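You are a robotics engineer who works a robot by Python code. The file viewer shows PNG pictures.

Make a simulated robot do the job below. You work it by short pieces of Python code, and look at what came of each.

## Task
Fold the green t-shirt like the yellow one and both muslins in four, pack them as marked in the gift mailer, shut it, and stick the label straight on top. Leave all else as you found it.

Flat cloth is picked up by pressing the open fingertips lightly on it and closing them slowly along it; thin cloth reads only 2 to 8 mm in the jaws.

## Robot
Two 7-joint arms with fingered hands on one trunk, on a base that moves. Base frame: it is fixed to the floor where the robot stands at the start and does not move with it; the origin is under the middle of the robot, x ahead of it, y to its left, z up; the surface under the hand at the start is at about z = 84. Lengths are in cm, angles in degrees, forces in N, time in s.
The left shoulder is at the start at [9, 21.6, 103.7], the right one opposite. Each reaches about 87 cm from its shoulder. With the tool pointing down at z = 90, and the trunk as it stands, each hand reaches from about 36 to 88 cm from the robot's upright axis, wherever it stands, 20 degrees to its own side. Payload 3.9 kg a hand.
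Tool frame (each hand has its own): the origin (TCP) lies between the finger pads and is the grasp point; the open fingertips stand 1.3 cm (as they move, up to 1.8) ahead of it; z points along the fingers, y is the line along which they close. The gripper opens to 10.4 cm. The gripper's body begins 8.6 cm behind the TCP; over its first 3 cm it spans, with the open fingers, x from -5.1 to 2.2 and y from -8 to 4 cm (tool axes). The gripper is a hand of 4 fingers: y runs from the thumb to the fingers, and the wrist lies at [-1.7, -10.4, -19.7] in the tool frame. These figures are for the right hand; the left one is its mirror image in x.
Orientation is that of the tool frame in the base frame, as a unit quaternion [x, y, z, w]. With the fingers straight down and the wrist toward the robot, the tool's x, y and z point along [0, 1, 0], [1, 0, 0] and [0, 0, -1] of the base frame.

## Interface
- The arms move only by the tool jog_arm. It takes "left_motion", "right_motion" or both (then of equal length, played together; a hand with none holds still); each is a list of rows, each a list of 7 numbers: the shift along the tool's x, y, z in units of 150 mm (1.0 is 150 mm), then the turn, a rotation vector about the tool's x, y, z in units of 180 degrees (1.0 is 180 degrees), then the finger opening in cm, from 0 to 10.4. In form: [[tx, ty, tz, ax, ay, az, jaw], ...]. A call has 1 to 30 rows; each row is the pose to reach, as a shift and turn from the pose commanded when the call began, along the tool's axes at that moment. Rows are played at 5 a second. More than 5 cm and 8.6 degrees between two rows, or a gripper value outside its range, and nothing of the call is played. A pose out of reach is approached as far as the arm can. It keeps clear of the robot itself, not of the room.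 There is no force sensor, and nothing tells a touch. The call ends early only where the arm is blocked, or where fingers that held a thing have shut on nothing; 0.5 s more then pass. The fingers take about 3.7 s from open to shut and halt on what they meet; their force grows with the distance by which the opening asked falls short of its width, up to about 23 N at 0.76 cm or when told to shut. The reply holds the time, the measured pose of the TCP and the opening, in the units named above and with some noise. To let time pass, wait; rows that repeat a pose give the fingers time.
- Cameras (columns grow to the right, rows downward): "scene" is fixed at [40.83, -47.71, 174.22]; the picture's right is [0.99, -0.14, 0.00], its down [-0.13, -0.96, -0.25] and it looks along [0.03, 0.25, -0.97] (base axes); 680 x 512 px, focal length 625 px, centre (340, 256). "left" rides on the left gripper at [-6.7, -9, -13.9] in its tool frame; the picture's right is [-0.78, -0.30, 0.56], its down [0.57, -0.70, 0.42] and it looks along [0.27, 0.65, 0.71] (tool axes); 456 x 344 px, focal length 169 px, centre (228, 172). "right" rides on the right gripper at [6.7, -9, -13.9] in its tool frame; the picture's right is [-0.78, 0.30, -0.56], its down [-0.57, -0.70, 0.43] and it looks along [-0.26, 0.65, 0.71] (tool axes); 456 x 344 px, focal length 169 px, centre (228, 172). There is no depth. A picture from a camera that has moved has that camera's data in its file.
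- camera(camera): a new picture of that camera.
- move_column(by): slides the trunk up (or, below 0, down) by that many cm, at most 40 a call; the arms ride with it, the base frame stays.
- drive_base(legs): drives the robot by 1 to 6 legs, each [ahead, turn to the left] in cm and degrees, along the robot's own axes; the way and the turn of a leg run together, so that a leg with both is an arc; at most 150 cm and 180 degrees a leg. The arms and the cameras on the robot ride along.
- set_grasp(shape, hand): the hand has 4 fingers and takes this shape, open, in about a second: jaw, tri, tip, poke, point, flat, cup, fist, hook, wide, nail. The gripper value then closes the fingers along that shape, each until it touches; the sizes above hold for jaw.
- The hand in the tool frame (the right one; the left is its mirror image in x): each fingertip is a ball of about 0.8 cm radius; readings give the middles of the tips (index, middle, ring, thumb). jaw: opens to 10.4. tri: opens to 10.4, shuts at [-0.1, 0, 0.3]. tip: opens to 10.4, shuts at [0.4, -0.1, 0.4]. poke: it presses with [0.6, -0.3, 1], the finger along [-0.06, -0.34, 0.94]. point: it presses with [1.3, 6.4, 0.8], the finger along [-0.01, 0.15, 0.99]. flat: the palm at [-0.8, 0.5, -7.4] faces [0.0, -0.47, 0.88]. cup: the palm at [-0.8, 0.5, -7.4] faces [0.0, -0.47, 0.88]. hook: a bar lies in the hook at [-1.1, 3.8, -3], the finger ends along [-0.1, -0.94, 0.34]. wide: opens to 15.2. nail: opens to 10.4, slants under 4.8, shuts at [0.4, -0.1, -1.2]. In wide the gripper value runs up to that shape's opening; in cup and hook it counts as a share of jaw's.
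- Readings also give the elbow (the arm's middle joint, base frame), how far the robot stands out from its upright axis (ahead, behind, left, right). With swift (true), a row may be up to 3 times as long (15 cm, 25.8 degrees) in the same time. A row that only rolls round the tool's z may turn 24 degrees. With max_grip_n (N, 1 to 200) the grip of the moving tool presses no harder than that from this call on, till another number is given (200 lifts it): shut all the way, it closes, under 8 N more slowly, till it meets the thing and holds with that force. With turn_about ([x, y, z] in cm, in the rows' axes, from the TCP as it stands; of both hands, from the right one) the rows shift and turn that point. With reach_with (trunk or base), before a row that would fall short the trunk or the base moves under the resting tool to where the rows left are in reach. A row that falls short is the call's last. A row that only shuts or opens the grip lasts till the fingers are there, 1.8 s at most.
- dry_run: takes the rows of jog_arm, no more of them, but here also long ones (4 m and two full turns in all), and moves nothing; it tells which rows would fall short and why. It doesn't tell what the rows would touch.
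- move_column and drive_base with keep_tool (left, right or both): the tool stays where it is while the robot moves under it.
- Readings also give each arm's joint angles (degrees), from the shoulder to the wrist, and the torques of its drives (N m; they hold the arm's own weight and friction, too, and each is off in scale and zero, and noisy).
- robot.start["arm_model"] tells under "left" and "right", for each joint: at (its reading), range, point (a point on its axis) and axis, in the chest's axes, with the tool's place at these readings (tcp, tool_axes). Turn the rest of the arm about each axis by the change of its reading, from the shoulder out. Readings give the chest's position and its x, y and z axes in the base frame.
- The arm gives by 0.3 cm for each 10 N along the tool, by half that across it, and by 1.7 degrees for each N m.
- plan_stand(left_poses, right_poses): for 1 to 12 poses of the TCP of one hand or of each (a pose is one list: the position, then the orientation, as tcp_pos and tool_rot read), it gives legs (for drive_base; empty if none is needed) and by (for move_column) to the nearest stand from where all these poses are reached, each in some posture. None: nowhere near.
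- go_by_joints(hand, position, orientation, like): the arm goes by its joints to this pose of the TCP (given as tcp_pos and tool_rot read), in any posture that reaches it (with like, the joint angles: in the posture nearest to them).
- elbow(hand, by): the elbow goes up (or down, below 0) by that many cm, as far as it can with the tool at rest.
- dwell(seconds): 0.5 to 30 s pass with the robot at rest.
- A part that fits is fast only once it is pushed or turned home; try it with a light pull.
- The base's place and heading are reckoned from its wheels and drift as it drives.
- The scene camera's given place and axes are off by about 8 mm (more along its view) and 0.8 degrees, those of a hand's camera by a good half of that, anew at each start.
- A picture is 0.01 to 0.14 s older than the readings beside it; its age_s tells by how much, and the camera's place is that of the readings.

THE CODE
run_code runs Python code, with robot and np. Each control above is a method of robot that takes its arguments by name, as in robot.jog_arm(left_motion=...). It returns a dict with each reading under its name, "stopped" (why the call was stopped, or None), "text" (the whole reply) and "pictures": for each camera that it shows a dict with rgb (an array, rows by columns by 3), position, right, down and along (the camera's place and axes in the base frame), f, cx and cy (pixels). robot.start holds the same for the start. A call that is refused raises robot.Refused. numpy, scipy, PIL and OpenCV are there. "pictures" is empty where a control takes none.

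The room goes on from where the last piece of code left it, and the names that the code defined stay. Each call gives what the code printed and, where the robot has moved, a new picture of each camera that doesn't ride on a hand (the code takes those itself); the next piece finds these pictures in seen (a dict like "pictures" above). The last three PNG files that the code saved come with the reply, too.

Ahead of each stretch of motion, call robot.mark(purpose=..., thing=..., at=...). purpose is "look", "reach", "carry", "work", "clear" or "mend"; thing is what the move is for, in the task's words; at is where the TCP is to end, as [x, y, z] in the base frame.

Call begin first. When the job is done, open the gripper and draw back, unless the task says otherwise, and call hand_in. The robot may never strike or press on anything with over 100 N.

Request:
begin()

```text
The code runs in /workdir/runs/start0.
time_s: 0.0
left_tcp_pos: [60.02, -8.1, 97.83]
left_tool_rot: [0.709, 0.705, -0.001, 0.001]
left_finger_gap: 10.37
left_shape: jaw
left_fingertips: [[-1.23, 5.84, 0.31], [1.03, 6.01, 0.42], [3.51, 6.06, 0.05], [-0.06, -5.97, 0.16]]
left_joint angles: [102.7, 34.2, -67.8, 73.7, -108.7, 85.0, -119.1]
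left_joint torques: [16.5, 4.43, 6.21, -1.14, 0.12, -0.53, 0.0]
left_elbow: [36.49, 24.97, 112.39]
right_tcp_pos: [36.84, -48.32, 98.41]
right_tool_rot: [0.71, 0.704, 0.001, -0.001]
right_finger_gap: 10.37
right_shape: jaw
right_fingertips: [[1.23, 5.9, 0.32], [-1.12, 6.01, 0.39], [-3.5, 5.92, 0.0], [-0.04, -6.0, 0.13]]
right_joint angles: [-21.4, 66.8, 62.5, 129.1, 86.5, -98.6, 15.1]
right_joint torques: [3.09, 10.43, 6.64, 0.92, -0.73, 0.54, -0.11]
right_elbow: [1.4, -49.7, 93.11]
trunk travel left (down, up): [-46.6, 47.4]
robot x, y, heading: [0.1, -0.39, 0.0]
stands out: [68.0, 24.0, 32.0, 56.0]
chest position: [0.0, -0.03, 101.29]
chest axes: [[1.0, 0.0, -0.0001], [0.0, 1.0, 0.0002], [0.0001, -0.0002, 1.0]]
at 0 s; pictures: scene
```

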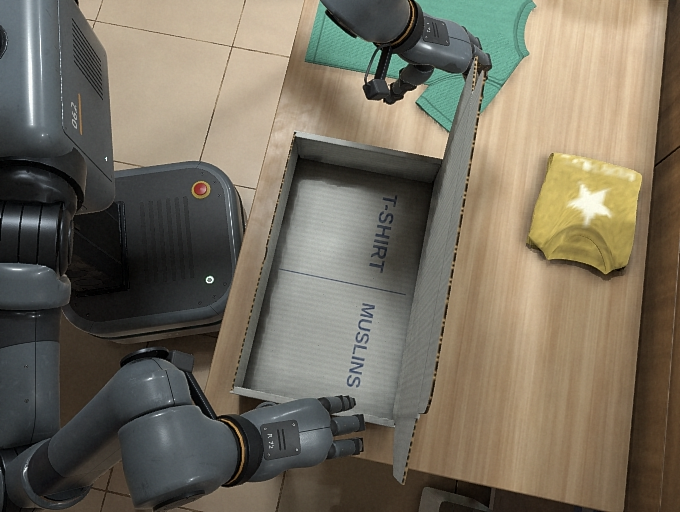

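```python
import numpy as np, json
from PIL import Image
print({k:(v if k not in('pictures',) else list(v.keys())) for k,v in robot.start.items()})
def save(p,name,scale=2):
    im=Image.fromarray(p['rgb']); im=im.resize((int(im.width*scale),int(im.height*scale)),Image.LANCZOS); im.save(name)
pics={}
for c in ['scene','left','right']:
    r=robot.camera(camera=c); p=r['pictures'][c]; pics[c]=p
    print(c,{k:v for k,v in p.items() if k!='rgb'})
    save(p,c+'.png',2)
```

```text
{'stopped': None, 'text': 'time_s: 0.0\nleft_tcp_pos: [60.02, -8.1, 97.83]\nleft_tool_rot: [0.709, 0.705, -0.001, 0.001]\nleft_finger_gap: 10.37\nleft_shape: jaw\nleft_fingertips: [[-1.23, 5.84, 0.31], [1.03, 6.01, 0.42], [3.51, 6.06, 0.05], [-0.06, -5.97, 0.16]]\nleft_joint angles: [102.7, 34.2, -67.8, 73.7, -108.7, 85.0, -119.1]\nleft_joint torques: [16.5, 4.43, 6.21, -1.14, 0.12, -0.53, 0.0]\nleft_elbow: [36.49, 24.97, 112.39]\nright_tcp_pos: [36.84, -48.32, 98.41]\nright_tool_rot: [0.71, 0.704, 0.001, -0.001]\nright_finger_gap: 10.37\nright_shape: jaw\nright_fingertips: [[1.23, 5.9, 0.32], [-1.12, 6.01, 0.39], [-3.5, 5.92, 0.0], [-0.04, -6.0, 0.13]]\nright_joint angles: [-21.4, 66.8, 62.5, 129.1, 86.5, -98.6, 15.1]\nright_joint torques: [3.09, 10.43, 6.64, 0.92, -0.73, 0.54, -0.11]\nright_elbow: [1.4, -49.7, 93.11]\ntrunk travel left (down, up): [-46.6, 47.4]\nrobot x, y, heading: [0.1, -0.39, 0.0]\nstands out: [68.0, 24.0, 32.0, 56.0]\nchest position: [0.0, -0.03, 101.29]\nchest axes: [[1.0, 0.0, -0.0001], [0.0, 1.0, 0.0002], [0.0001, -0.0002, 1.0]]', 'time_s': 0.0, 'left_tcp_pos': [60.02, -8.1, 97.83], 'left_tool_rot': [0.709, 0.705, -0.001, 0.001], 'left_finger_gap': 10.37, 'left_shape': 'jaw', 'left_fingertips': [[-1.23, 5.84, 0.31], [1.03, 6.01, 0.42], [3.51, 6.06, 0.05], [-0.06, -5.97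, 0.16]], 'left_joint angles': [102.7, 34.2, -67.8, 73.7, -108.7, 85.0, -119.1], 'left_joint torques': [16.5, 4.43, 6.21, -1.14, 0.12, -0.53, 0.0], 'left_elbow': [36.49, 24.97, 112.39], 'right_tcp_pos': [36.84, -48.32, 98.41], 'right_tool_rot': [0.71, 0.704, 0.001, -0.001], 'right_finger_gap': 10.37, 'right_shape': 'jaw', 'right_fingertips': [[1.23, 5.9, 0.32], [-1.12, 6.01, 0.39], [-3.5, 5.92, 0.0], [-0.04, -6.0, 0.13]], 'right_joint angles': [-21.4, 66.8, 62.5, 129.1, 86.5, -98.6, 15.1], 'right_joint torques': [3.09, 10.43, 6.64, 0.92, -0.73, 0.54, -0.11], 'right_elbow': [1.4, -49.7, 93.11], 'trunk travel left (down, up)': [-46.6, 47.4], 'robot x, y, heading': [0.1, -0.39, 0.0], 'stands out': [68.0, 24.0, 32.0, 56.0], 'chest position': [0.0, -0.03, 101.29], 'chest axes': [[1.0, 0.0, -0.0001], [0.0, 1.0, 0.0002], [0.0001, -0.0002, 1.0]], 'pictures': ['scene', 'right', 'left'], 'arm_model': {'left': {'at': [102.71, 34.23, -67.75, 73.71, -108.66, 84.95, -119.09], 'range': [[-66.0, 170.0], [-23.0, 147.0], [-147.0, 147.0], [2.0, 144.0], [-164.0, 164.0], [-115.0, 115.0], [-172.0, 172.0]], 'point': [[6.99, 15.37, 0.01], [8.99, 21.58, 2.4], [17.08, 23.47, 4.89], [36.5, 24.99, 11.16], [43.77, 16.91, 14.29], [49.55, -6.28, 16.23], [52.86, -6.3, 11.84]], 'axis': [[0.0, -0.9554, -0.2954], [-0.2201, -0.2881, 0.932], [-0.9326, -0.2179, -0.2876], [0.312, -0.0863, -0.9462], [-0.4357, 0.872, -0.2232], [0.7002, 0.4842, 0.5248], [-0.6018, 0.0047, 0.7986]], 'slides': [False, False, False, False, False, False, False], 'tcp': [59.99, -8.05, -3.42], 'tool_axes': [[0.0046, 1.0, -0.0024], [1.0, -0.0046, 0.0], [0.0, -0.0024, -1.0]]}, 'right': {'at': [-21.4, 66.81, 62.52, 129.13, 86.52, -98.62, 15.15], 'range': [[-66.0, 170.0], [-23.0, 147.0], [-147.0, 147.0], [2.0, 144.0], [-164.0, 164.0], [-115.0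, 115.0], [-172.0, 172.0]], 'point': [[6.99, -15.34, 0.01], [6.24, -22.25, 0.15], [4.19, -30.11, -2.9], [1.42, -49.68, -8.19], [9.49, -49.8, -0.27], [26.33, -49.93, 16.8], [29.65, -49.95, 12.41]], 'axis': [[0.0, -0.9553, 0.2957], [-0.9311, 0.1079, 0.3484], [-0.2363, -0.9061, -0.351], [-0.6979, -0.0931, 0.7101], [0.6735, 0.2516, 0.695], [0.2005, -0.9672, 0.1558], [0.6025, -0.0037, -0.7981]], 'slides': [False, False, False, False, False, False, False], 'tcp': [36.81, -48.3, -2.84], 'tool_axes': [[0.0083, 1.0, 0.0017], [1.0, -0.0083, 0.0008], [0.0008, 0.0017, -1.0]]}}}
scene {'position': array([ 40.83, -47.71, 174.22]), 'right': array([ 0.9904, -0.138 ,  0.    ]), 'down': array([-0.1337, -0.9594, -0.2484]), 'along': array([ 0.0343,  0.246 , -0.9687]), 'f': 624.8, 'cx': 340.0, 'cy': 256.0, 'age_s': 0.122}
left {'position': array([ 51.02, -14.7 , 111.89]), 'right': array([-0.2991, -0.7753, -0.5563]), 'down': array([-0.6991,  0.5748, -0.4253]), 'along': array([ 0.6495,  0.2618, -0.7138]), 'f': 168.9, 'cx': 228.0, 'cy': 172.0, 'age_s': 0.121}
right {'position': array([ 27.91, -41.51, 112.36]), 'right': array([ 0.2899, -0.7798,  0.5549]), 'down': array([-0.7051, -0.5661, -0.427 ]), 'along': array([ 0.6471, -0.2675, -0.7139]), 'f': 168.9, 'cx': 228.0, 'cy': 172.0, 'age_s': 0.107}
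at 0 s; pictures: scene.png, left.png, right.png
```

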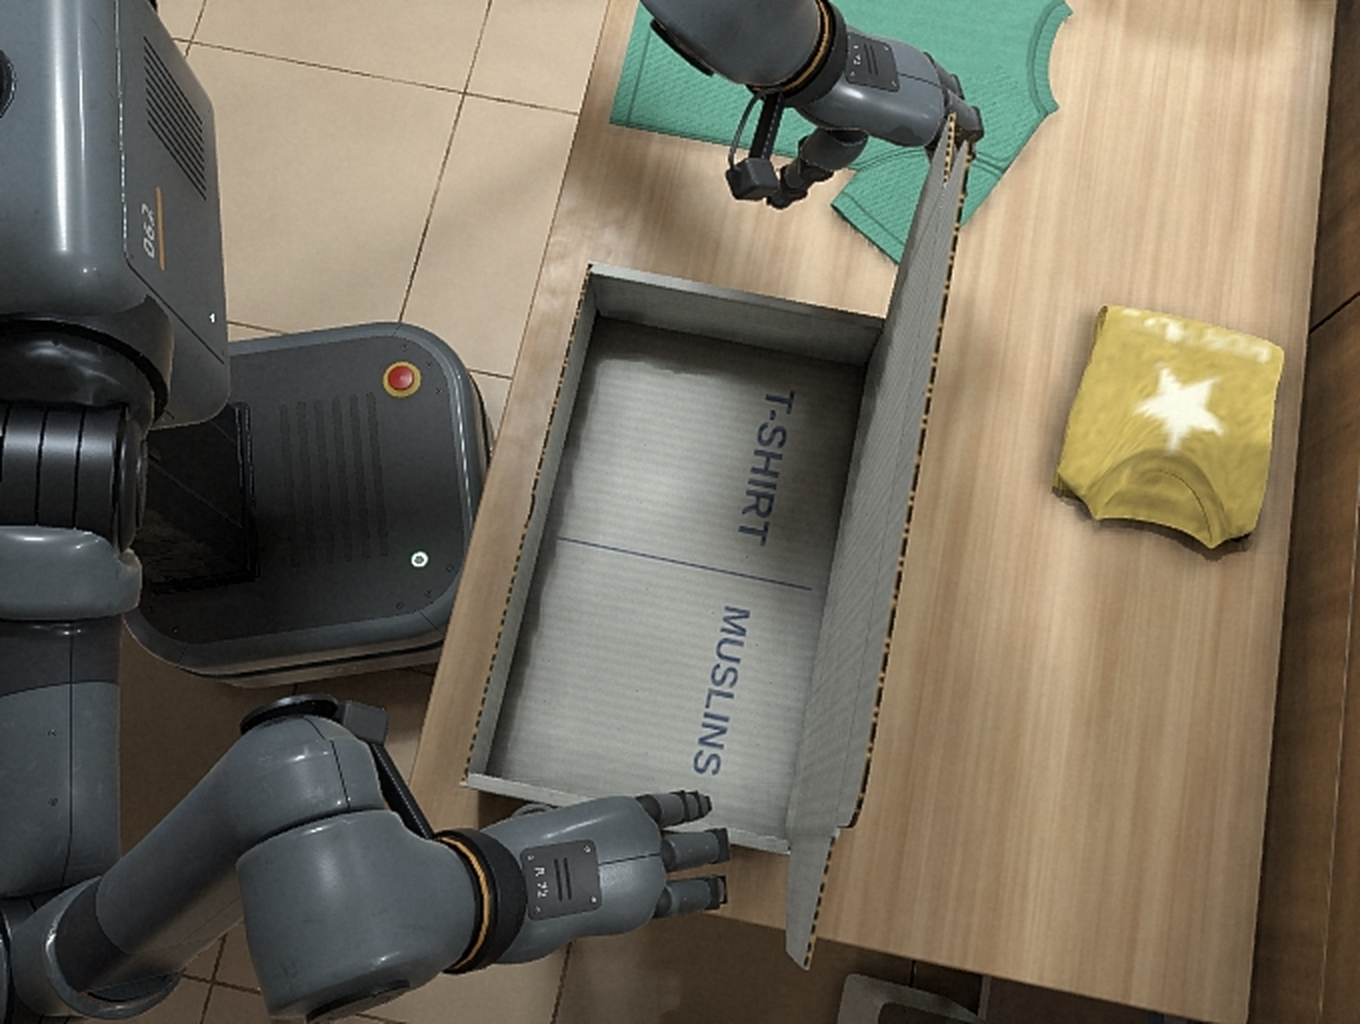

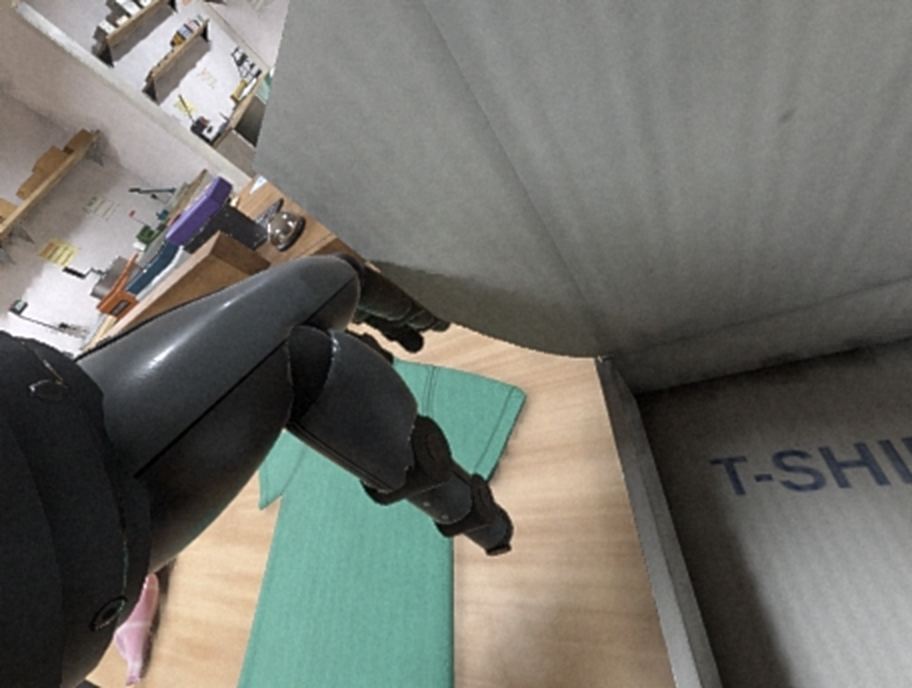

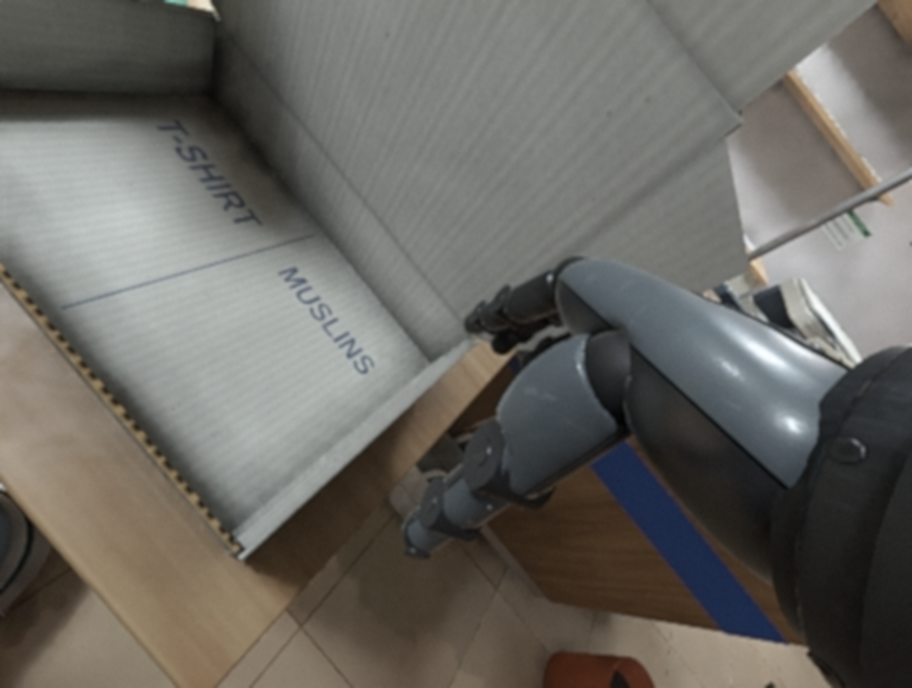

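```python
def ray(p,u,v):
    d=p['along']+p['right']*(u-p['cx'])/p['f']+p['down']*(v-p['cy'])/p['f']
    return np.array(p['position'],float),d/np.linalg.norm(d)
def bp(p,u,v,z):
    o,d=ray(p,u,v); t=(z-o[2])/d[2]; return o+t*d
def proj(p,X):
    d=np.array(X,float)-p['position']; z=d@p['along']
    return np.array([p['cx']+p['f']*(d@p['right'])/z,p['cy']+p['f']*(d@p['down'])/z])
def tri(obs):
    A=np.zeros((3,3));b=np.zeros(3)
    for p,u,v in obs:
        o,d=ray(p,u,v); M=np.eye(3)-np.outer(d,d); A+=M;b+=M@o
    X=np.linalg.solve(A,b)
    return X,[np.round(proj(p,X)-[u,v],1) for p,u,v in obs]
np.set_printoptions(precision=2,suppress=True)
S=pics['scene']
for n,(u,v) in dict(tableNL=(607,0),tableN=(415,770),tableFL=(1335,0),tableFR=(1250,1020),tableR=(830,935),hem=(611,123),slv1=(833,206),neck=(1058,107),neck2=(1072,12),y1=(1103,307),y2=(1283,347),y3=(1250,540),y4=(1055,487),boxin1=(598,318),boxin2=(866,364),boxin3=(490,770),line1=(558,538),line2=(812,590)).items():
    print(n,bp(S,u/2,v/2,84))
L=pics['left'];Rr=pics['right']
print(tri([(S,558/2,538/2),(Rr,63/2,307/2)]))
print(tri([(S,812/2,590/2),(Rr,313/2,236/2)]))
print(tri([(S,466/2,781/2),(Rr,243/2,558/2)]))
print(tri([(S,882/2,320/2),(Rr,215/2,18/2),(L,603/2,360/2)]))
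print(tri([(S,866/2,364/2),(Rr,210/2,95/2),(L,640/2,395/2)]))
def topdown(p,z,x0,x1,y0,y1,s=8):
    # picture: up=+x, left=+y
    import cv2
    xs=np.arange(x1,x0,-1/s); ys=np.arange(y1,y0,-1/s)
    X,Y=np.meshgrid(xs,ys,indexing='ij')
    D=np.stack([X,Y,np.full_like(X,z)],-1)-p['position']
    zz=D@p['along']; zz=np.where(zz<1e-3,1e-3,zz)
    u=p['cx']+p['f']*(D@p['right'])/zz; v=p['cy']+p['f']*(D@p['down'])/zz
    return cv2.remap(p['rgb'],u.astype(np.float32),v.astype(np.float32),cv2.INTER_CUBIC)
import cv2
def grid(im,x0,x1,y0,y1,s,step=5):
    im=np.ascontiguousarray(im.copy())
    for x in np.arange(np.ceil(x0/step)*step,x1,step):
        r=int(round((x1-x)*s)); ov=im.copy(); cv2.line(ov,(0,r),(im.shape[1],r),(255,0,0) if x%10==0 else (0,0,255),1); im=cv2.addWeighted(ov,.3,im,.7,0); cv2.putText(im,'%d'%x,(2,r-2),0,0.4,(255,255,0),1)
    for y in np.arange(np.ceil(y0/step)*step,y1,step):
        c=int(round((y1-y)*s)); ov=im.copy(); cv2.line(ov,(c,0),(c,im.shape[0]),(255,0,0) if y%10==0 else (0,0,255),1); im=cv2.addWeighted(ov,.3,im,.7,0); cv2.putText(im,'%d'%y,(c+2,12),0,0.4,(255,255,0),1)
    return im
def td(p,name,z,x0,x1,y0,y1,s=8,step=5):
    Image.fromarray(grid(topdown(p,z,x0,x1,y0,y1,s),x0,x1,y0,y1,s,step)).save(name)
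td(S,'a.png',84,15,105,-65,30,10)
td(L,'b.png',84,15,125,-40,110,7)
```

```text
tableNL [44.08 19.64 84.  ]
tableN [ 22.84 -40.88  84.  ]
tableFL [104.13  11.27  84.  ]
tableFR [ 77.24 -65.17  84.  ]
tableR [ 50.08 -55.88  84.  ]
hem [42.98  8.19 84.  ]
slv1 [59.54 -1.6  84.  ]
neck [79.15  4.62 84.  ]
neck2 [82.19 13.17 84.  ]
y1 [ 78.89 -13.03  84.  ]
y2 [ 91.91 -18.2   84.  ]
y3 [ 85.56 -32.75  84.  ]
y4 [ 72.12 -26.76  84.  ]
boxin1 [39.87 -8.52 84.  ]
boxin2 [ 59.81 -15.14  84.  ]
boxin3 [ 28.1  -41.62  84.  ]
line1 [ 34.79 -25.52  84.  ]
line2 [ 52.8  -31.99  84.  ]
(array([ 35.38, -26.55,  85.63]), [array([3.8, 3.7]), array([-9.9, -1.2])])
(array([ 52.68, -32.85,  85.52]), [array([1.2, 4. ]), array([-2.8, -2. ])])
(array([ 28.22, -43.01,  96.35]), [array([-0.7,  1. ]), array([-0.5, -2.2])])
(array([ 60.61, -15.79,  91.95]), [array([6.5, 5.2]), array([-7.7, -6.2]), array([2.5, 1.6])])
(array([ 60.07, -16.44,  85.32]), [array([4.5, 4.6]), array([-4.6, -3.6]), array([0.9, 2. ])])
at 0 s; pictures: a.png, b.png
```

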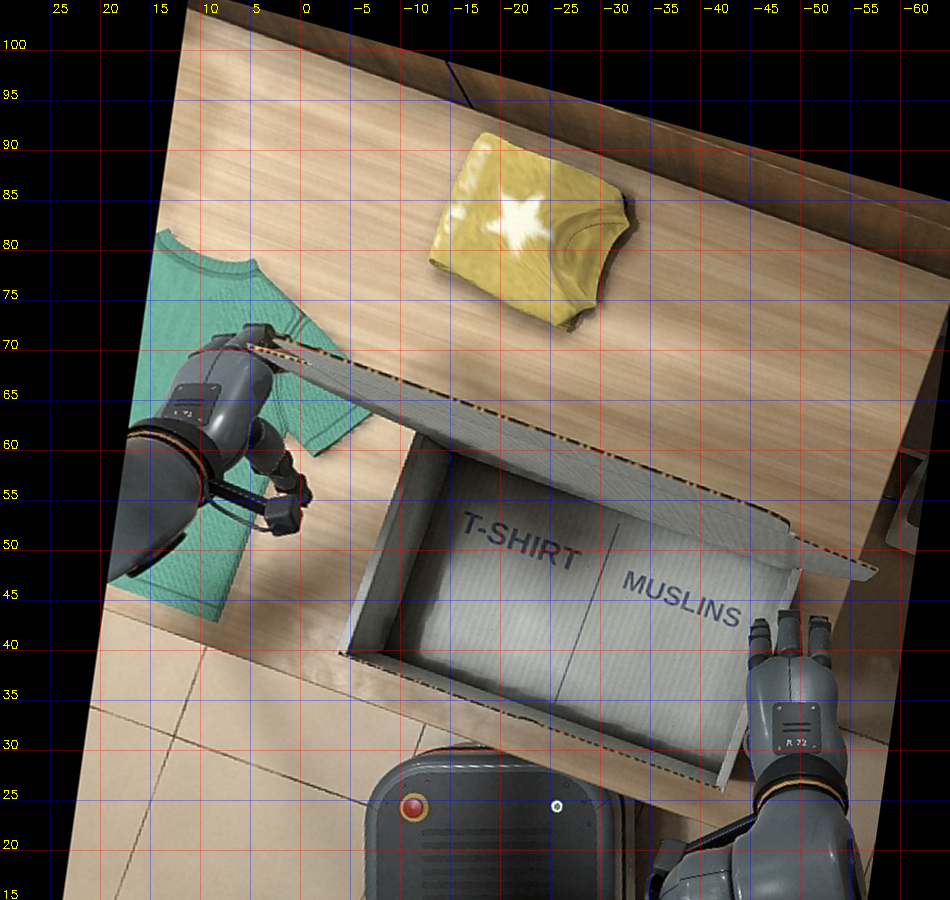

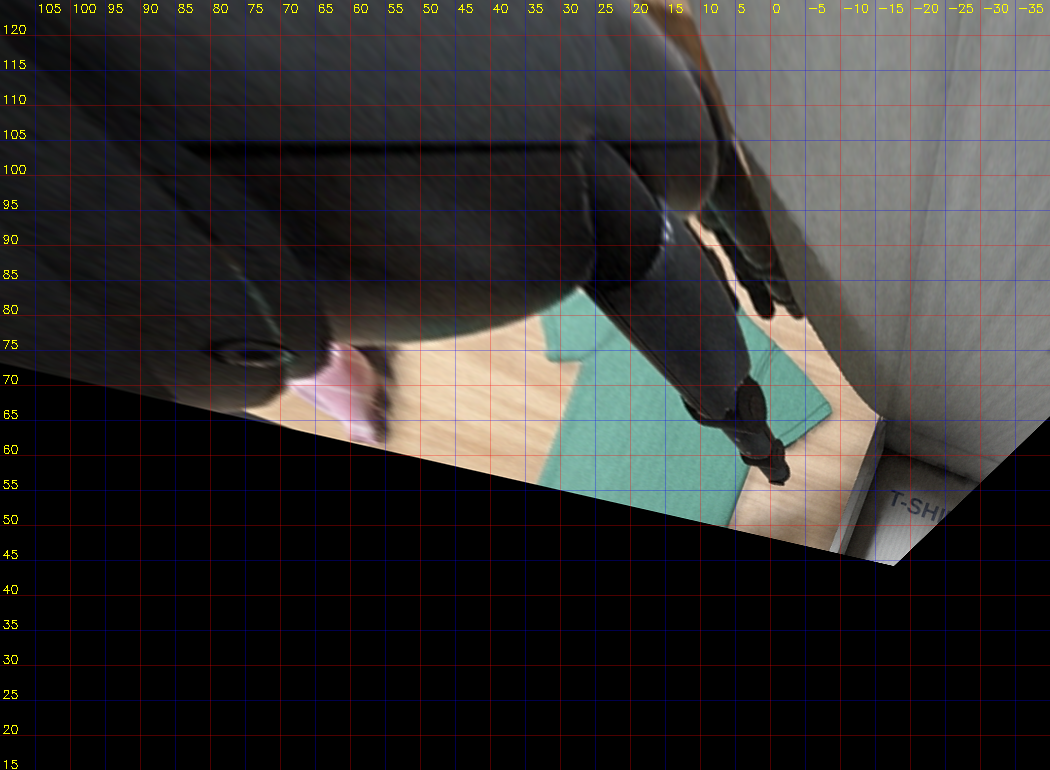

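```python
def crop(p,name,u0,v0,u1,v1,s=4,step=20,gamma=1.0):
    a=p['rgb'] if isinstance(p,dict) else p
    a=a[v0:v1,u0:u1]
    if gamma!=1: a=(255*(a/255.)**gamma).astype(np.uint8)
    im=cv2.resize(a,None,fx=s,fy=s,interpolation=cv2.INTER_CUBIC)
    im=np.ascontiguousarray(im)
    if step:
      for u in range(int(np.ceil(u0/step)*step),u1,step):
        c=int((u-u0+0.5)*s); cv2.line(im,(c,0),(c,8),(255,255,0),1); cv2.putText(im,str(u),(c+2,18),0,0.4,(255,255,0),1)
        for v in range(int(np.ceil(v0/step)*step),v1,step):
            r=int((v-v0+0.5)*s); cv2.circle(im,(c,r),1,(255,0,0),-1)
      for v in range(int(np.ceil(v0/step)*step),v1,step):
        r=int((v-v0+0.5)*s); cv2.line(im,(0,r),(8,r),(255,255,0),1); cv2.putText(im,str(v),(10,r+4),0,0.4,(255,255,0),1)
    Image.fromarray(im).save(name)
def avgpic(c,n=4):
    ps=[robot.camera(camera=c)['pictures'][c] for i in range(n)]
    p=dict(ps[0]); p['rgb']=np.mean([q['rgb'].astype(float) for q in ps],0).round().astype(np.uint8)
    for k in ['position','right','down','along']: p[k]=np.mean([q[k] for q in ps],0)
    return p
S=S0=avgpic('scene');L=L0=avgpic('left');Rr=R0=avgpic('right')
crop(S,'a.png',280,0,560,220,5)
crop(S,'b.png',220,300,480,512,5)
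crop(S,'c.png',510,135,660,295,7)
```

```text
at 0 s; pictures: a.png, b.png, c.png
```

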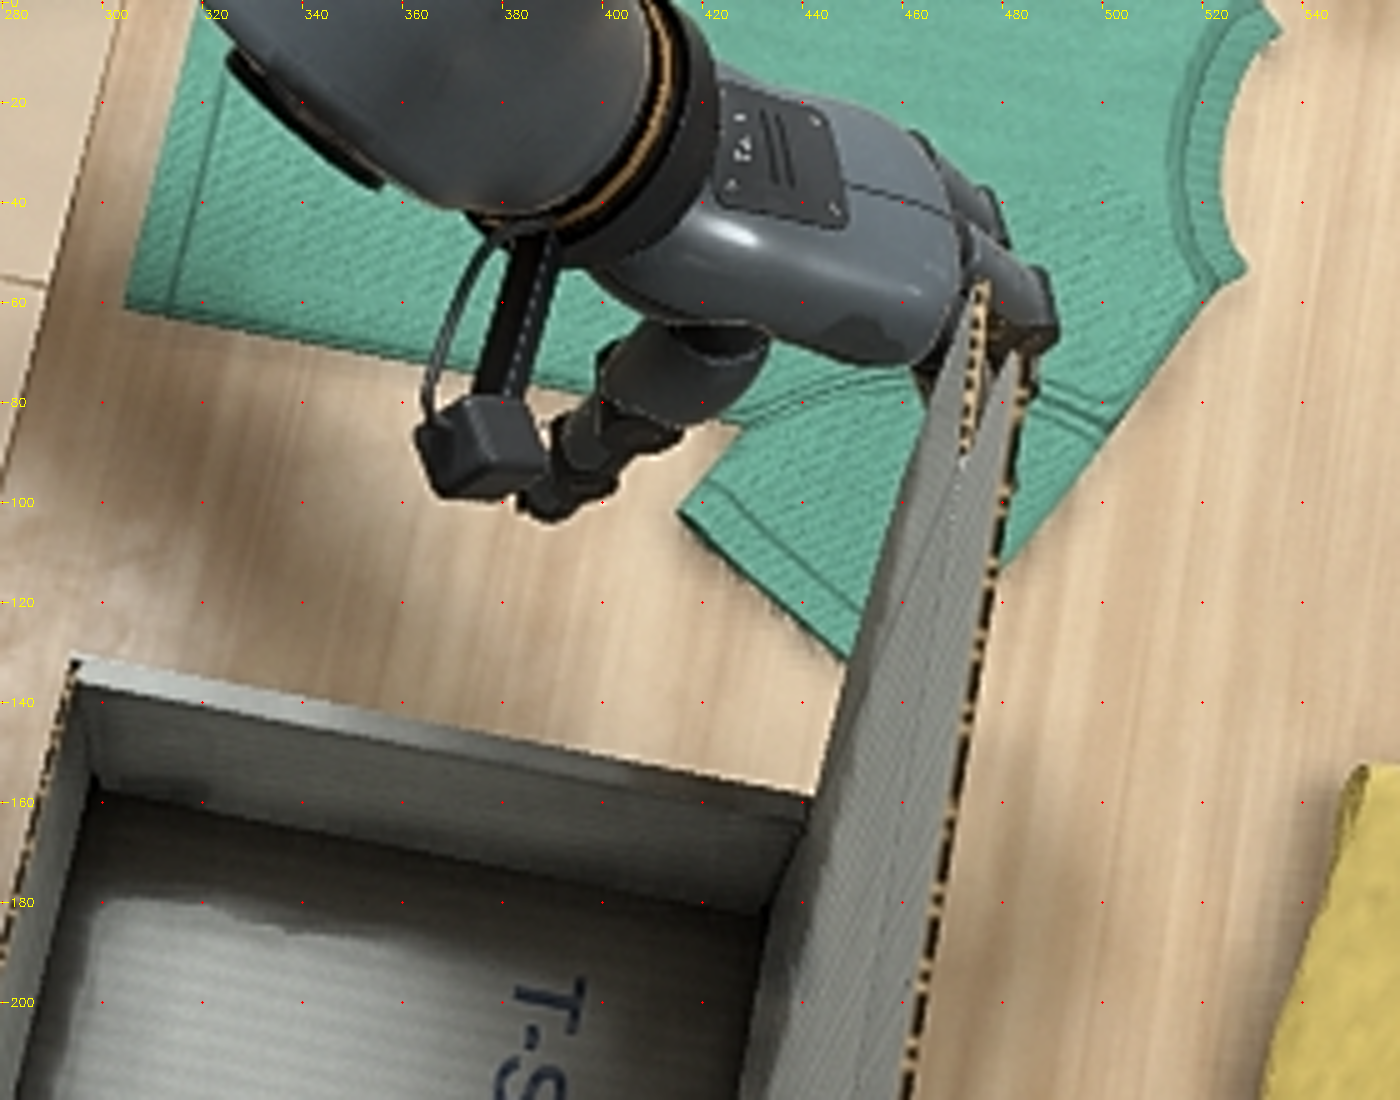

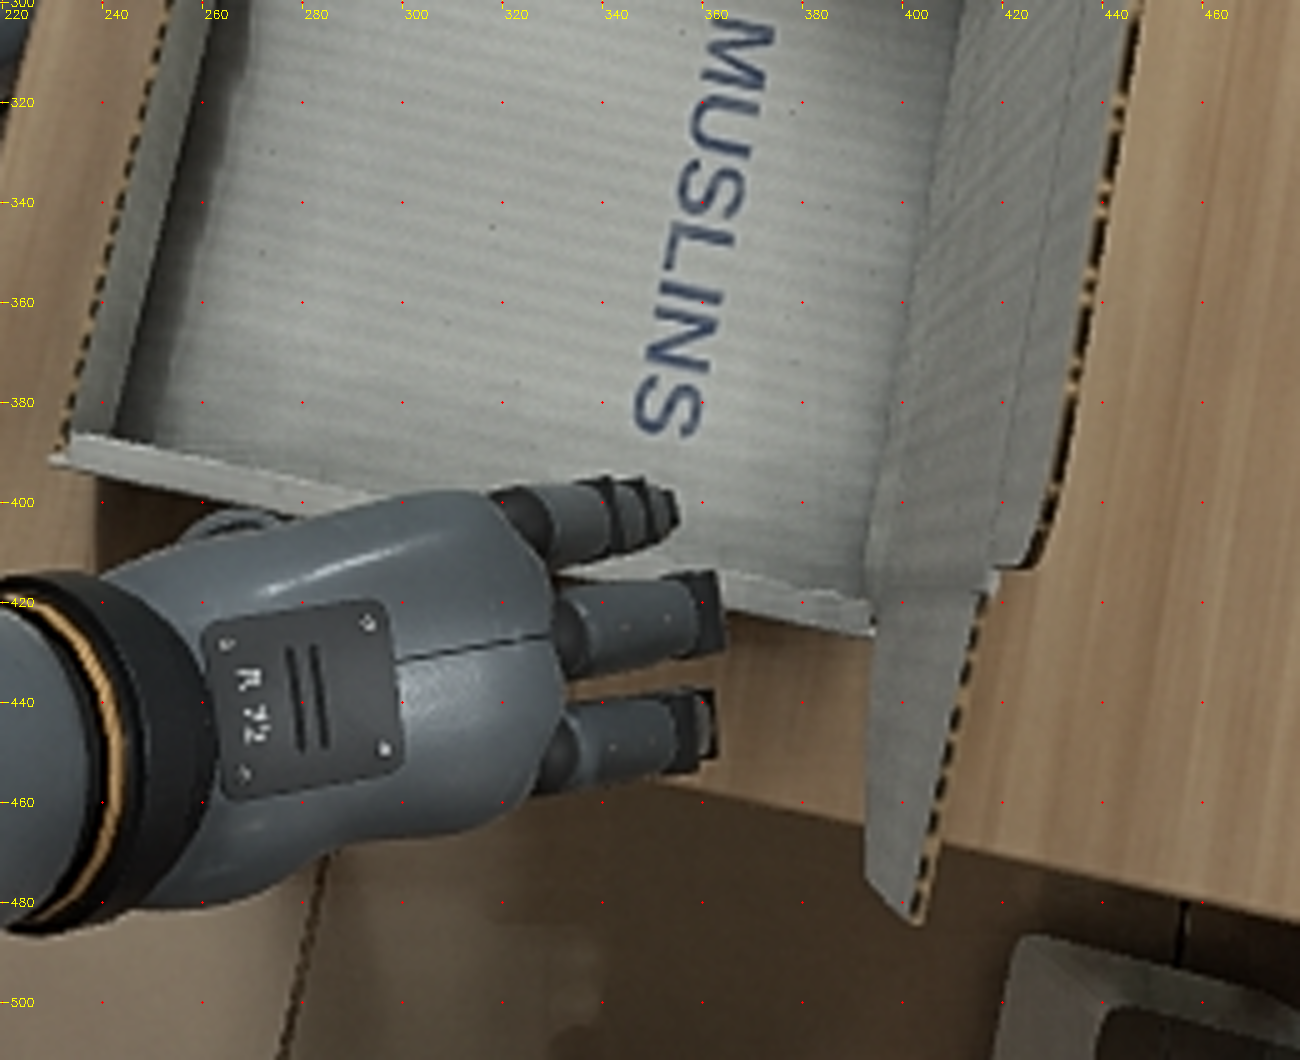

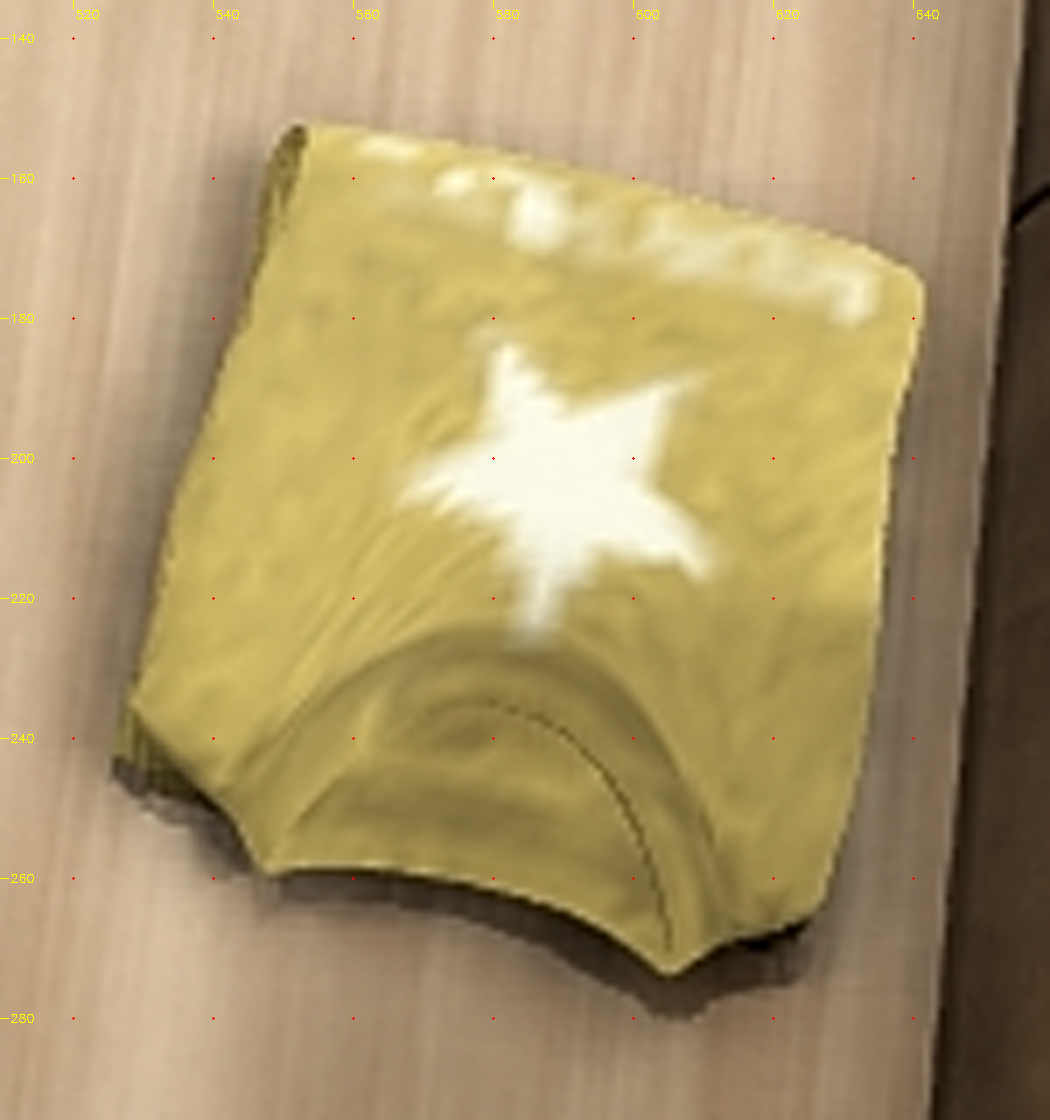

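```python
crop(L,'a.png',0,0,456,344,3,gamma=0.8)
crop(Rr,'b.png',0,0,456,344,3,gamma=0.8)
crop(L,'c.png',20,70,200,200,7,gamma=0.8)
```

```text
at 0 s; pictures: a.png, b.png, c.png
```

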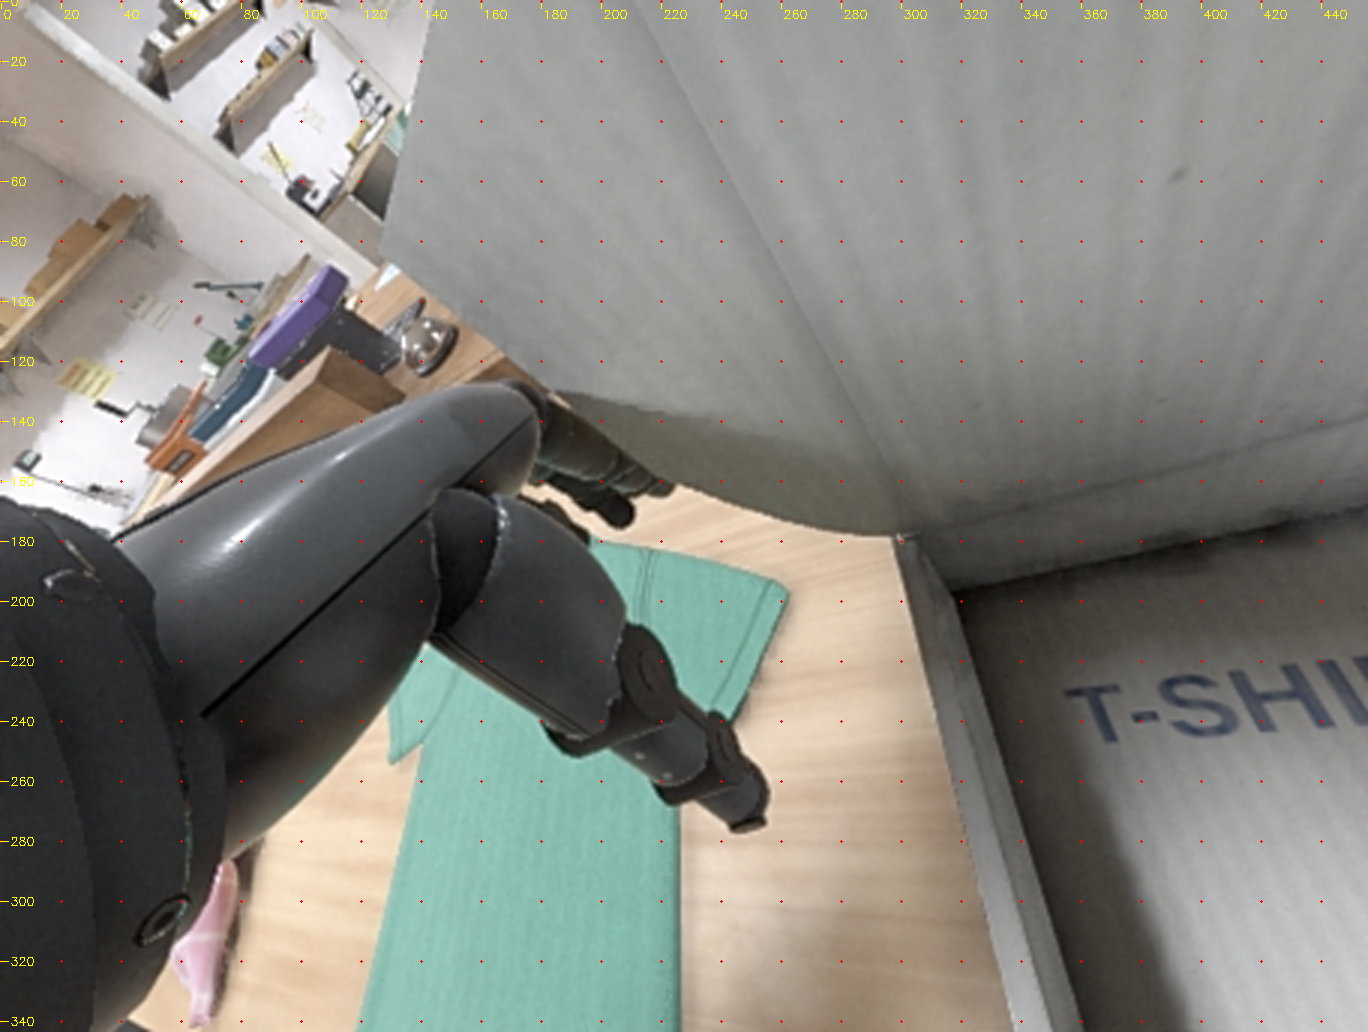

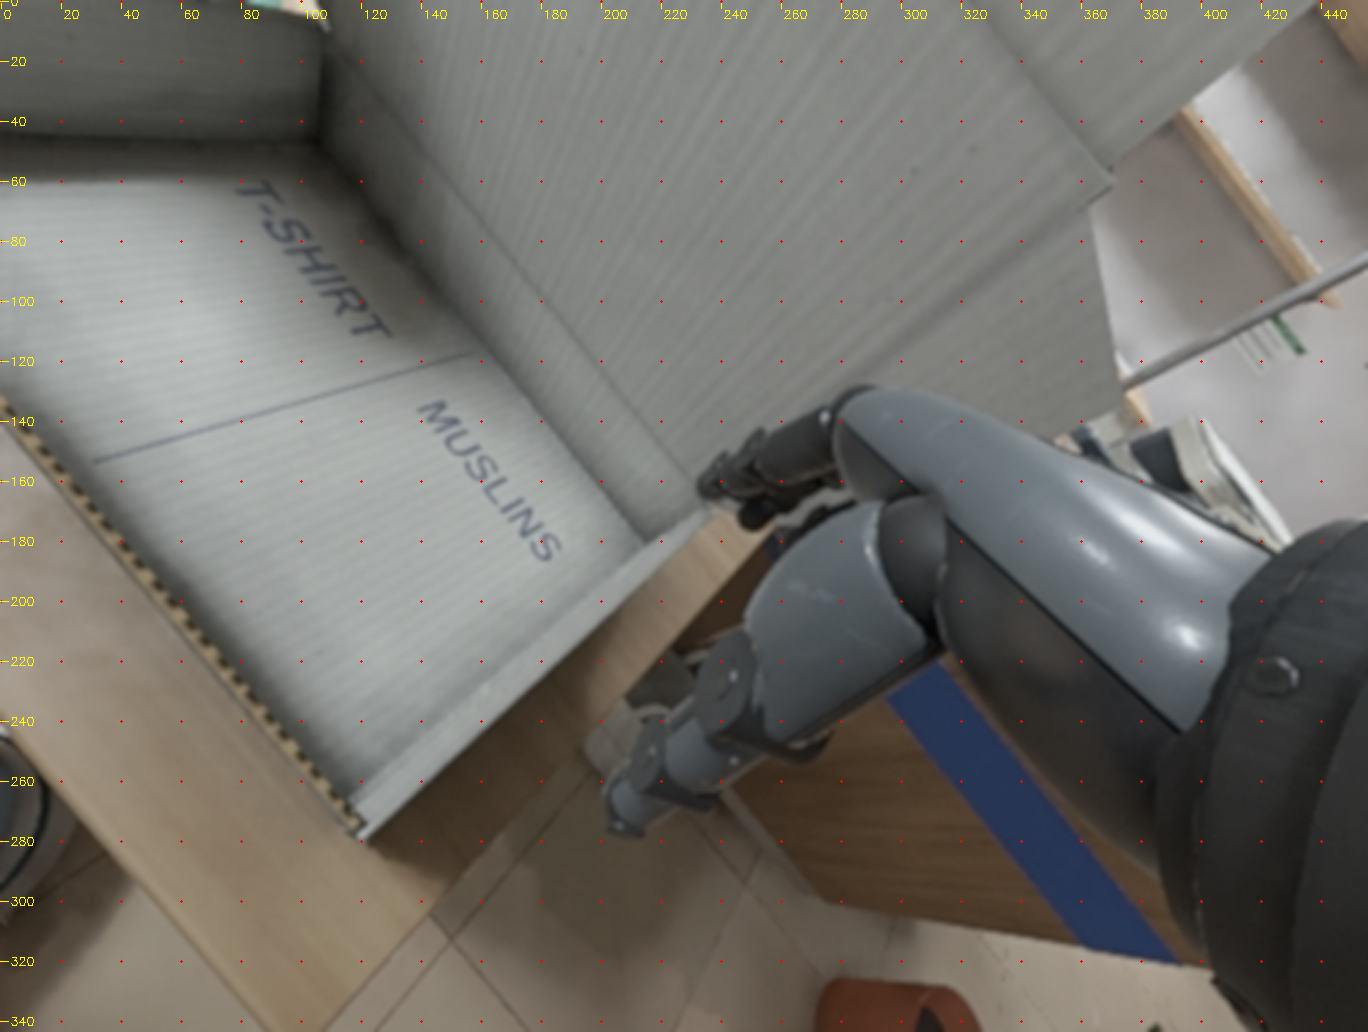

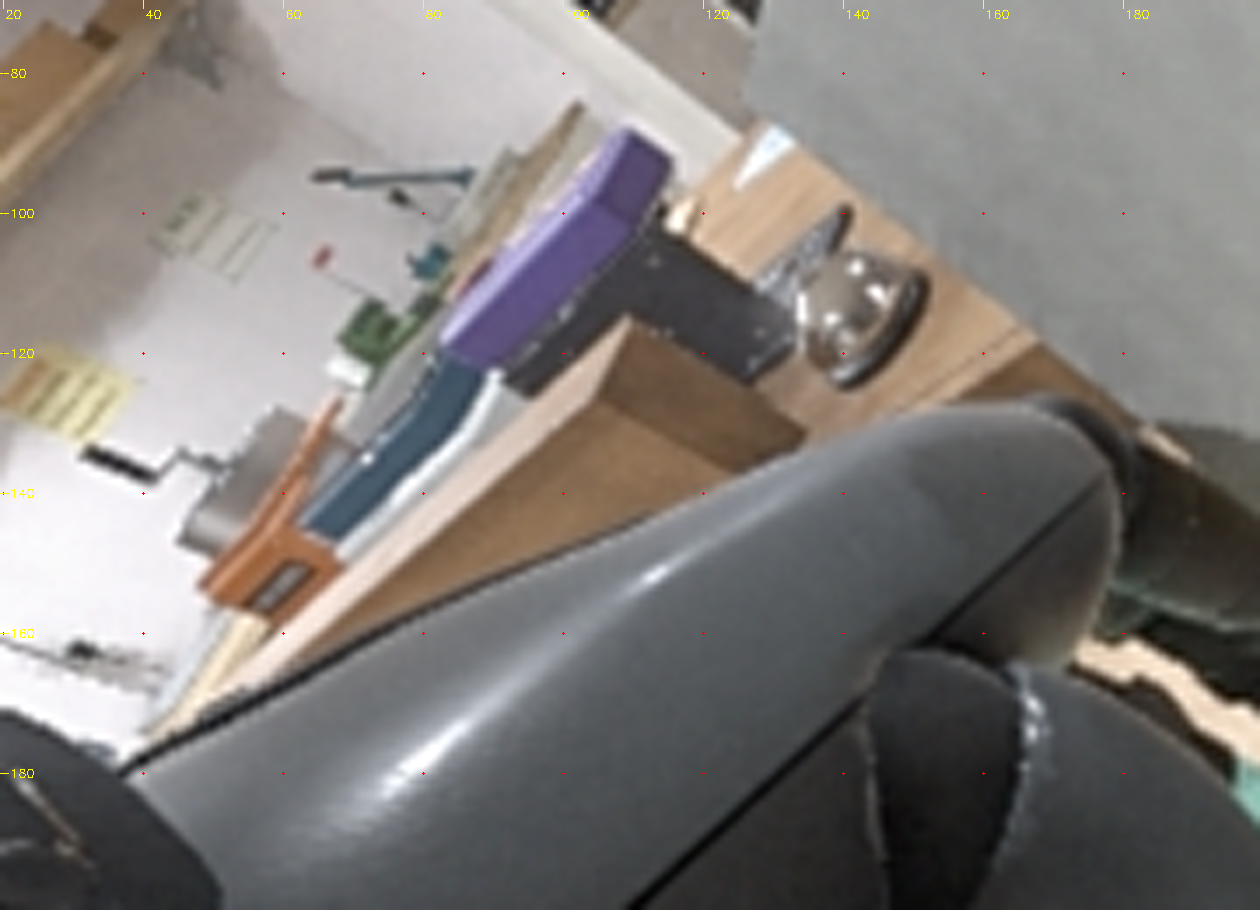

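```python
from scipy.spatial.transform import Rotation as Rot, Slerp
from scipy.interpolate import PchipInterpolator, CubicSpline
print('lid top R',tri([(S,419,413),(Rr,370,60)]))
print('flap R',tri([(S,403,484),(Rr,373,128)]), tri([(S,393,474),(Rr,373,128)]))
print('flap L',tri([(S,476,56),(L,127,85)]))
print('hinge L',tri([(S,441,159),(L,297,178),(Rr,106,5)]))
print('front R',tri([(S,230,391),(Rr,121,279)]))
R0m=np.array([[0,1,0],[1,0,0],[0,0,-1.]]).T
def ori(yaw=0,pitch=0,roll=0):
    # pitch>0: fingers swing forward (tool +y side); roll>0: fingers swing to the hand's left
    return Rot.from_euler('z',yaw,degrees=True)*Rot.from_euler('y',-pitch,degrees=True)*Rot.from_euler('x',roll,degrees=True)*Rot.from_matrix(R0m)
state={'last':robot.start}
cmd={}
def sync(r=None,hands=('left','right')):
    r=r or state['last']
    for h in hands:
        j=cmd[h][2] if h in cmd else 10.4
        cmd[h]=(np.array(r[h+'_tcp_pos'],float),Rot.from_quat(r[h+'_tool_rot']),j)
sync()
def rows_for(base,poses):
    p0,R0,_=base; out=[]
    for p,R,j in poses:
        out.append([*(R0.inv().apply(np.array(p)-p0)/15.0),*((R0.inv()*R).as_rotvec(degrees=True)/180.0),float(np.clip(j,0,10.4))])
    return [[float(x) for x in r] for r in out]
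def dry(h,poses,**k):
    r=robot.dry_run(**{h+'_motion':rows_for(cmd[h],poses)},**k); return r
r=dry('left',[(np.array([52,20,118.]),ori(30),10.4),(np.array([50,35,124.]),ori(60),10.4)])
print(r)
import inspect
print([m for m in dir(robot) if not m.startswith('_')])
```

```text
lid top R (array([ 48.09, -49.01, 112.91]), [array([-1.3,  6.3]), array([-3.9, -5.6])])
flap R (array([ 46.01, -54.8 , 110.24]), [array([ 0.2, -0.4]), array([0.3, 0.4])]) (array([ 45.09, -53.9 , 110.36]), [array([-0.6,  1.3]), array([-0.9, -1.2])])
flap L (array([ 61.83, -10.54, 110.52]), [array([0.8, 2.3]), array([-4.9,  1.8])])
hinge L (array([ 60.69, -15.59,  92.36]), [array([7.3, 3.6]), array([4.2, 2.7]), array([-7. , -5.9])])
front R (array([ 28.11, -42.98,  97.32]), [array([-0.1,  0.1]), array([-0.1, -0.3])])
{'stopped': None, 'text': 'every row is in reach\nleft fingertips at the last pose, as now bent (base frame): [[53.9, 39.5, 123.8], [52.0, 40.8, 123.7], [49.9, 42.0, 124.1], [47.0, 29.8, 124.0]]', 'every row is in reach': '', 'left fingertips at the last pose, as now bent (base frame)': [[53.9, 39.5, 123.8], [52.0, 40.8, 123.7], [49.9, 42.0, 124.1], [47.0, 29.8, 124.0]], 'pictures': {}}
['Refused', 'start']
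at 0 s; pictures: scene
```

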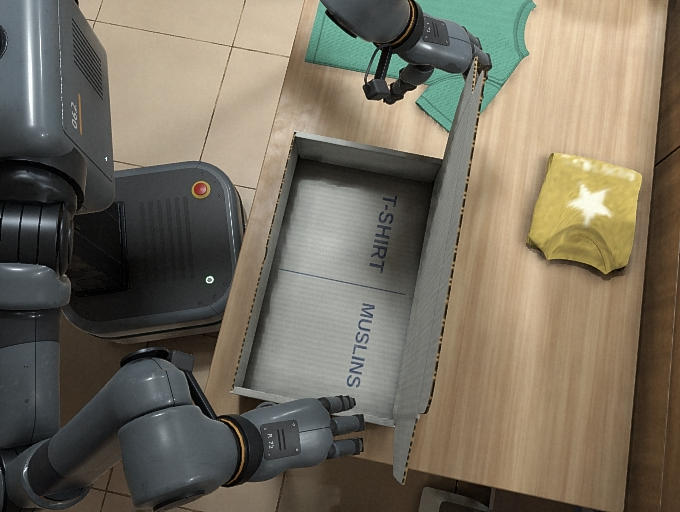

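```python
def mkpath(keys,v=20.,w=36.,ease=True,minrows=2,start=None):
    """keys: list of dict hand->(p,R,j), optional 'v'; returns dict hand->list of poses (5 Hz)"""
    hands=[h for h in ('left','right') if any(h in k for k in keys)]
    cur={h:(start or cmd)[h] for h in hands}; K={h:[cur[h]] for h in hands}; T=[0.]
    for k in keys:
        dt=k.get('t',0.05)
        for h in hands:
            n=k.get(h,cur[h]); n=(np.array(cur[h][0] if n[0] is None else n[0],float),cur[h][1] if n[1] is None else n[1],cur[h][2] if n[2] is None else n[2])
            dt=max(dt,np.linalg.norm(n[0]-cur[h][0])/k.get('v',v),np.degrees((cur[h][1].inv()*n[1]).magnitude())/k.get('w',w))
            K[h].append(n); cur[h]=n
        T.append(T[-1]+dt)
    T=np.array(T); tot=T[-1]
    I={}
    for h in hands:
        Rm=K[h][len(K[h])//2][1]
        Y=np.array([[*p,*(Rm.inv()*R).as_rotvec(),j] for p,R,j in K[h]])
        I[h]=(PchipInterpolator(T,Y,axis=0),Rm)
    ta=min(0.35,tot/2) if ease else 0
    n=max(minrows,int(np.ceil((tot+ta)*5)))
    while True:
        t=np.arange(1,n+1)/n*(tot+ta)
        if ta>0: s=np.where(t<ta,t*t/(2*ta),np.where(t>tot,tot-(tot+ta-t)**2/(2*ta),t-ta/2))
        else: s=t
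        out={};ok=True
        for h in hands:
            f,Rm=I[h]; Y=f(np.clip(s,0,tot))
            out[h]=[(y[:3],Rm*Rot.from_rotvec(y[3:6]),y[6]) for y in Y]
            pr=K[h][0]
            for q in out[h]:
                if np.linalg.norm(q[0]-pr[0])>4.9 or np.degrees((pr[1].inv()*q[1]).magnitude())>8.4: ok=False
                pr=q
        if ok: return out
        n+=1
def show(r,hands=('left','right')):
    for h in hands:
        p=np.array(r[h+'_tcp_pos']); e=np.degrees((cmd[h][1].inv()*Rot.from_quat(r[h+'_tool_rot'])).as_rotvec())
        print(h,'tcp',p,'err',p-cmd[h][0],'rot err',e,'gap',r[h+'_finger_gap'],'elbow',r[h+'_elbow'],'q',r[h+'_joint angles'])
    print('t',r['time_s'],'stopped',r['stopped'],'base',r['robot x, y, heading'],'chest',r['chest position'])
def play(P,quiet=False,**kw):
    hands=list(P.keys()); n=len(P[hands[0]]); nc=int(np.ceil(n/30)); sz=int(np.ceil(n/nc))
    for i in range(0,n,sz):
        a={h+'_motion':rows_for(cmd[h],P[h][i:i+sz]) for h in hands}
        r=robot.jog_arm(**a,**kw); state['last']=r
        for h in hands: cmd[h]=P[h][min(i+sz,n)-1]
        if r['stopped']:
            print('STOPPED',r['text']); sync(r,hands); break
    if not quiet: show(r,hands)
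    return r
def go(keys,v=20.,w=36.,quiet=False,ease=True,**kw):
    return play(mkpath(keys,v,w,ease),quiet,**kw)
def dryp(P,step=1):
    a={}
    for h in P:
        L_=P[h]; idx=np.unique(np.linspace(0,len(L_)-1,min(30,len(L_))).round().astype(int))
        a[h+'_motion']=rows_for(cmd[h],[L_[i] for i in idx])
    return robot.dry_run(**a)['text']
A=lambda *x:np.array(x,float)
P=mkpath([dict(left=(A(58,0,100),ori(0),10.4)),dict(left=(A(53,18,113),ori(25),10.4)),dict(left=(A(52,34,122),ori(55),10.4))])
print(len(P['left']),dryp(P))
robot.mark(purpose='look',thing='green t-shirt, muslins and label',at=[52,34,122])
r=play(P)
print(r['text'])
L1=avgpic('left'); crop(L1,'a.png',0,0,456,344,3,gamma=0.9)
S1=avgpic('scene')
td(L1,'b.png',84,30,140,-10,150,7)
```

```text
15 every row is in reach
left fingertips at the last pose, as now bent (base frame): [[56.3, 38.2, 121.8], [54.5, 39.6, 121.7], [52.5, 40.9, 122.1], [48.5, 29.1, 122.0]]
left tcp [ 51.91  34.02 122.08] err [-0.09  0.02  0.08] rot err [0.03 0.11 0.17] gap 10.37 elbow [19.69, 40.71, 123.1] q [137.1, 78.9, -93.9, 70.3, -99.2, 113.9, -121.0]
t 3.5 stopped None base [0.1, -0.39, 0.0] chest [-0.01, -0.02, 101.28]
time_s: 3.5
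left_tcp_pos: [51.91, 34.02, 122.08]
left_tool_rot: [0.302, 0.953, 0.0, -0.001]
left_finger_gap: 10.37
left_shape: jaw
left_fingertips: [[-1.23, 5.84, 0.31], [1.03, 6.01, 0.42], [3.51, 6.06, 0.05], [-0.06, -5.97, 0.16]]
left_joint angles: [137.1, 78.9, -93.9, 70.3, -99.2, 113.9, -121.0]
left_joint torques: [11.47, -2.17, 4.77, -2.36, -0.09, -0.69, 0.0]
left_elbow: [19.69, 40.71, 123.1]
right_tcp_pos: [36.84, -48.32, 98.38]
right_tool_rot: [0.71, 0.704, 0.001, -0.001]
right_finger_gap: 10.37
right_shape: jaw
right_fingertips: [[1.23, 5.9, 0.32], [-1.12, 6.01, 0.39], [-3.5, 5.92, 0.0], [-0.04, -6.0, 0.13]]
right_joint angles: [-21.4, 66.8, 62.5, 129.1, 86.5, -98.6, 15.1]
right_joint torques: [3.62, 10.91, 6.84, 0.56, -0.63, 0.45, -0.06]
right_elbow: [1.4, -49.7, 93.11]
left joints allow a turn about the tool's z of: [50.0, -40.0]
trunk travel left (down, up): [-46.6, 47.4]
robot x, y, heading: [0.1, -0.39, 0.0]
stands out: [58.0, 24.0, 48.0, 56.0]
chest position: [-0.01, -0.02, 101.28]
chest axes: [[1.0, 0.0, 0.0], [0.0, 1.0, 0.0001], [0.0, -0.0001, 1.0]]
at 4 s; pictures: scene, a.png, b.png
```

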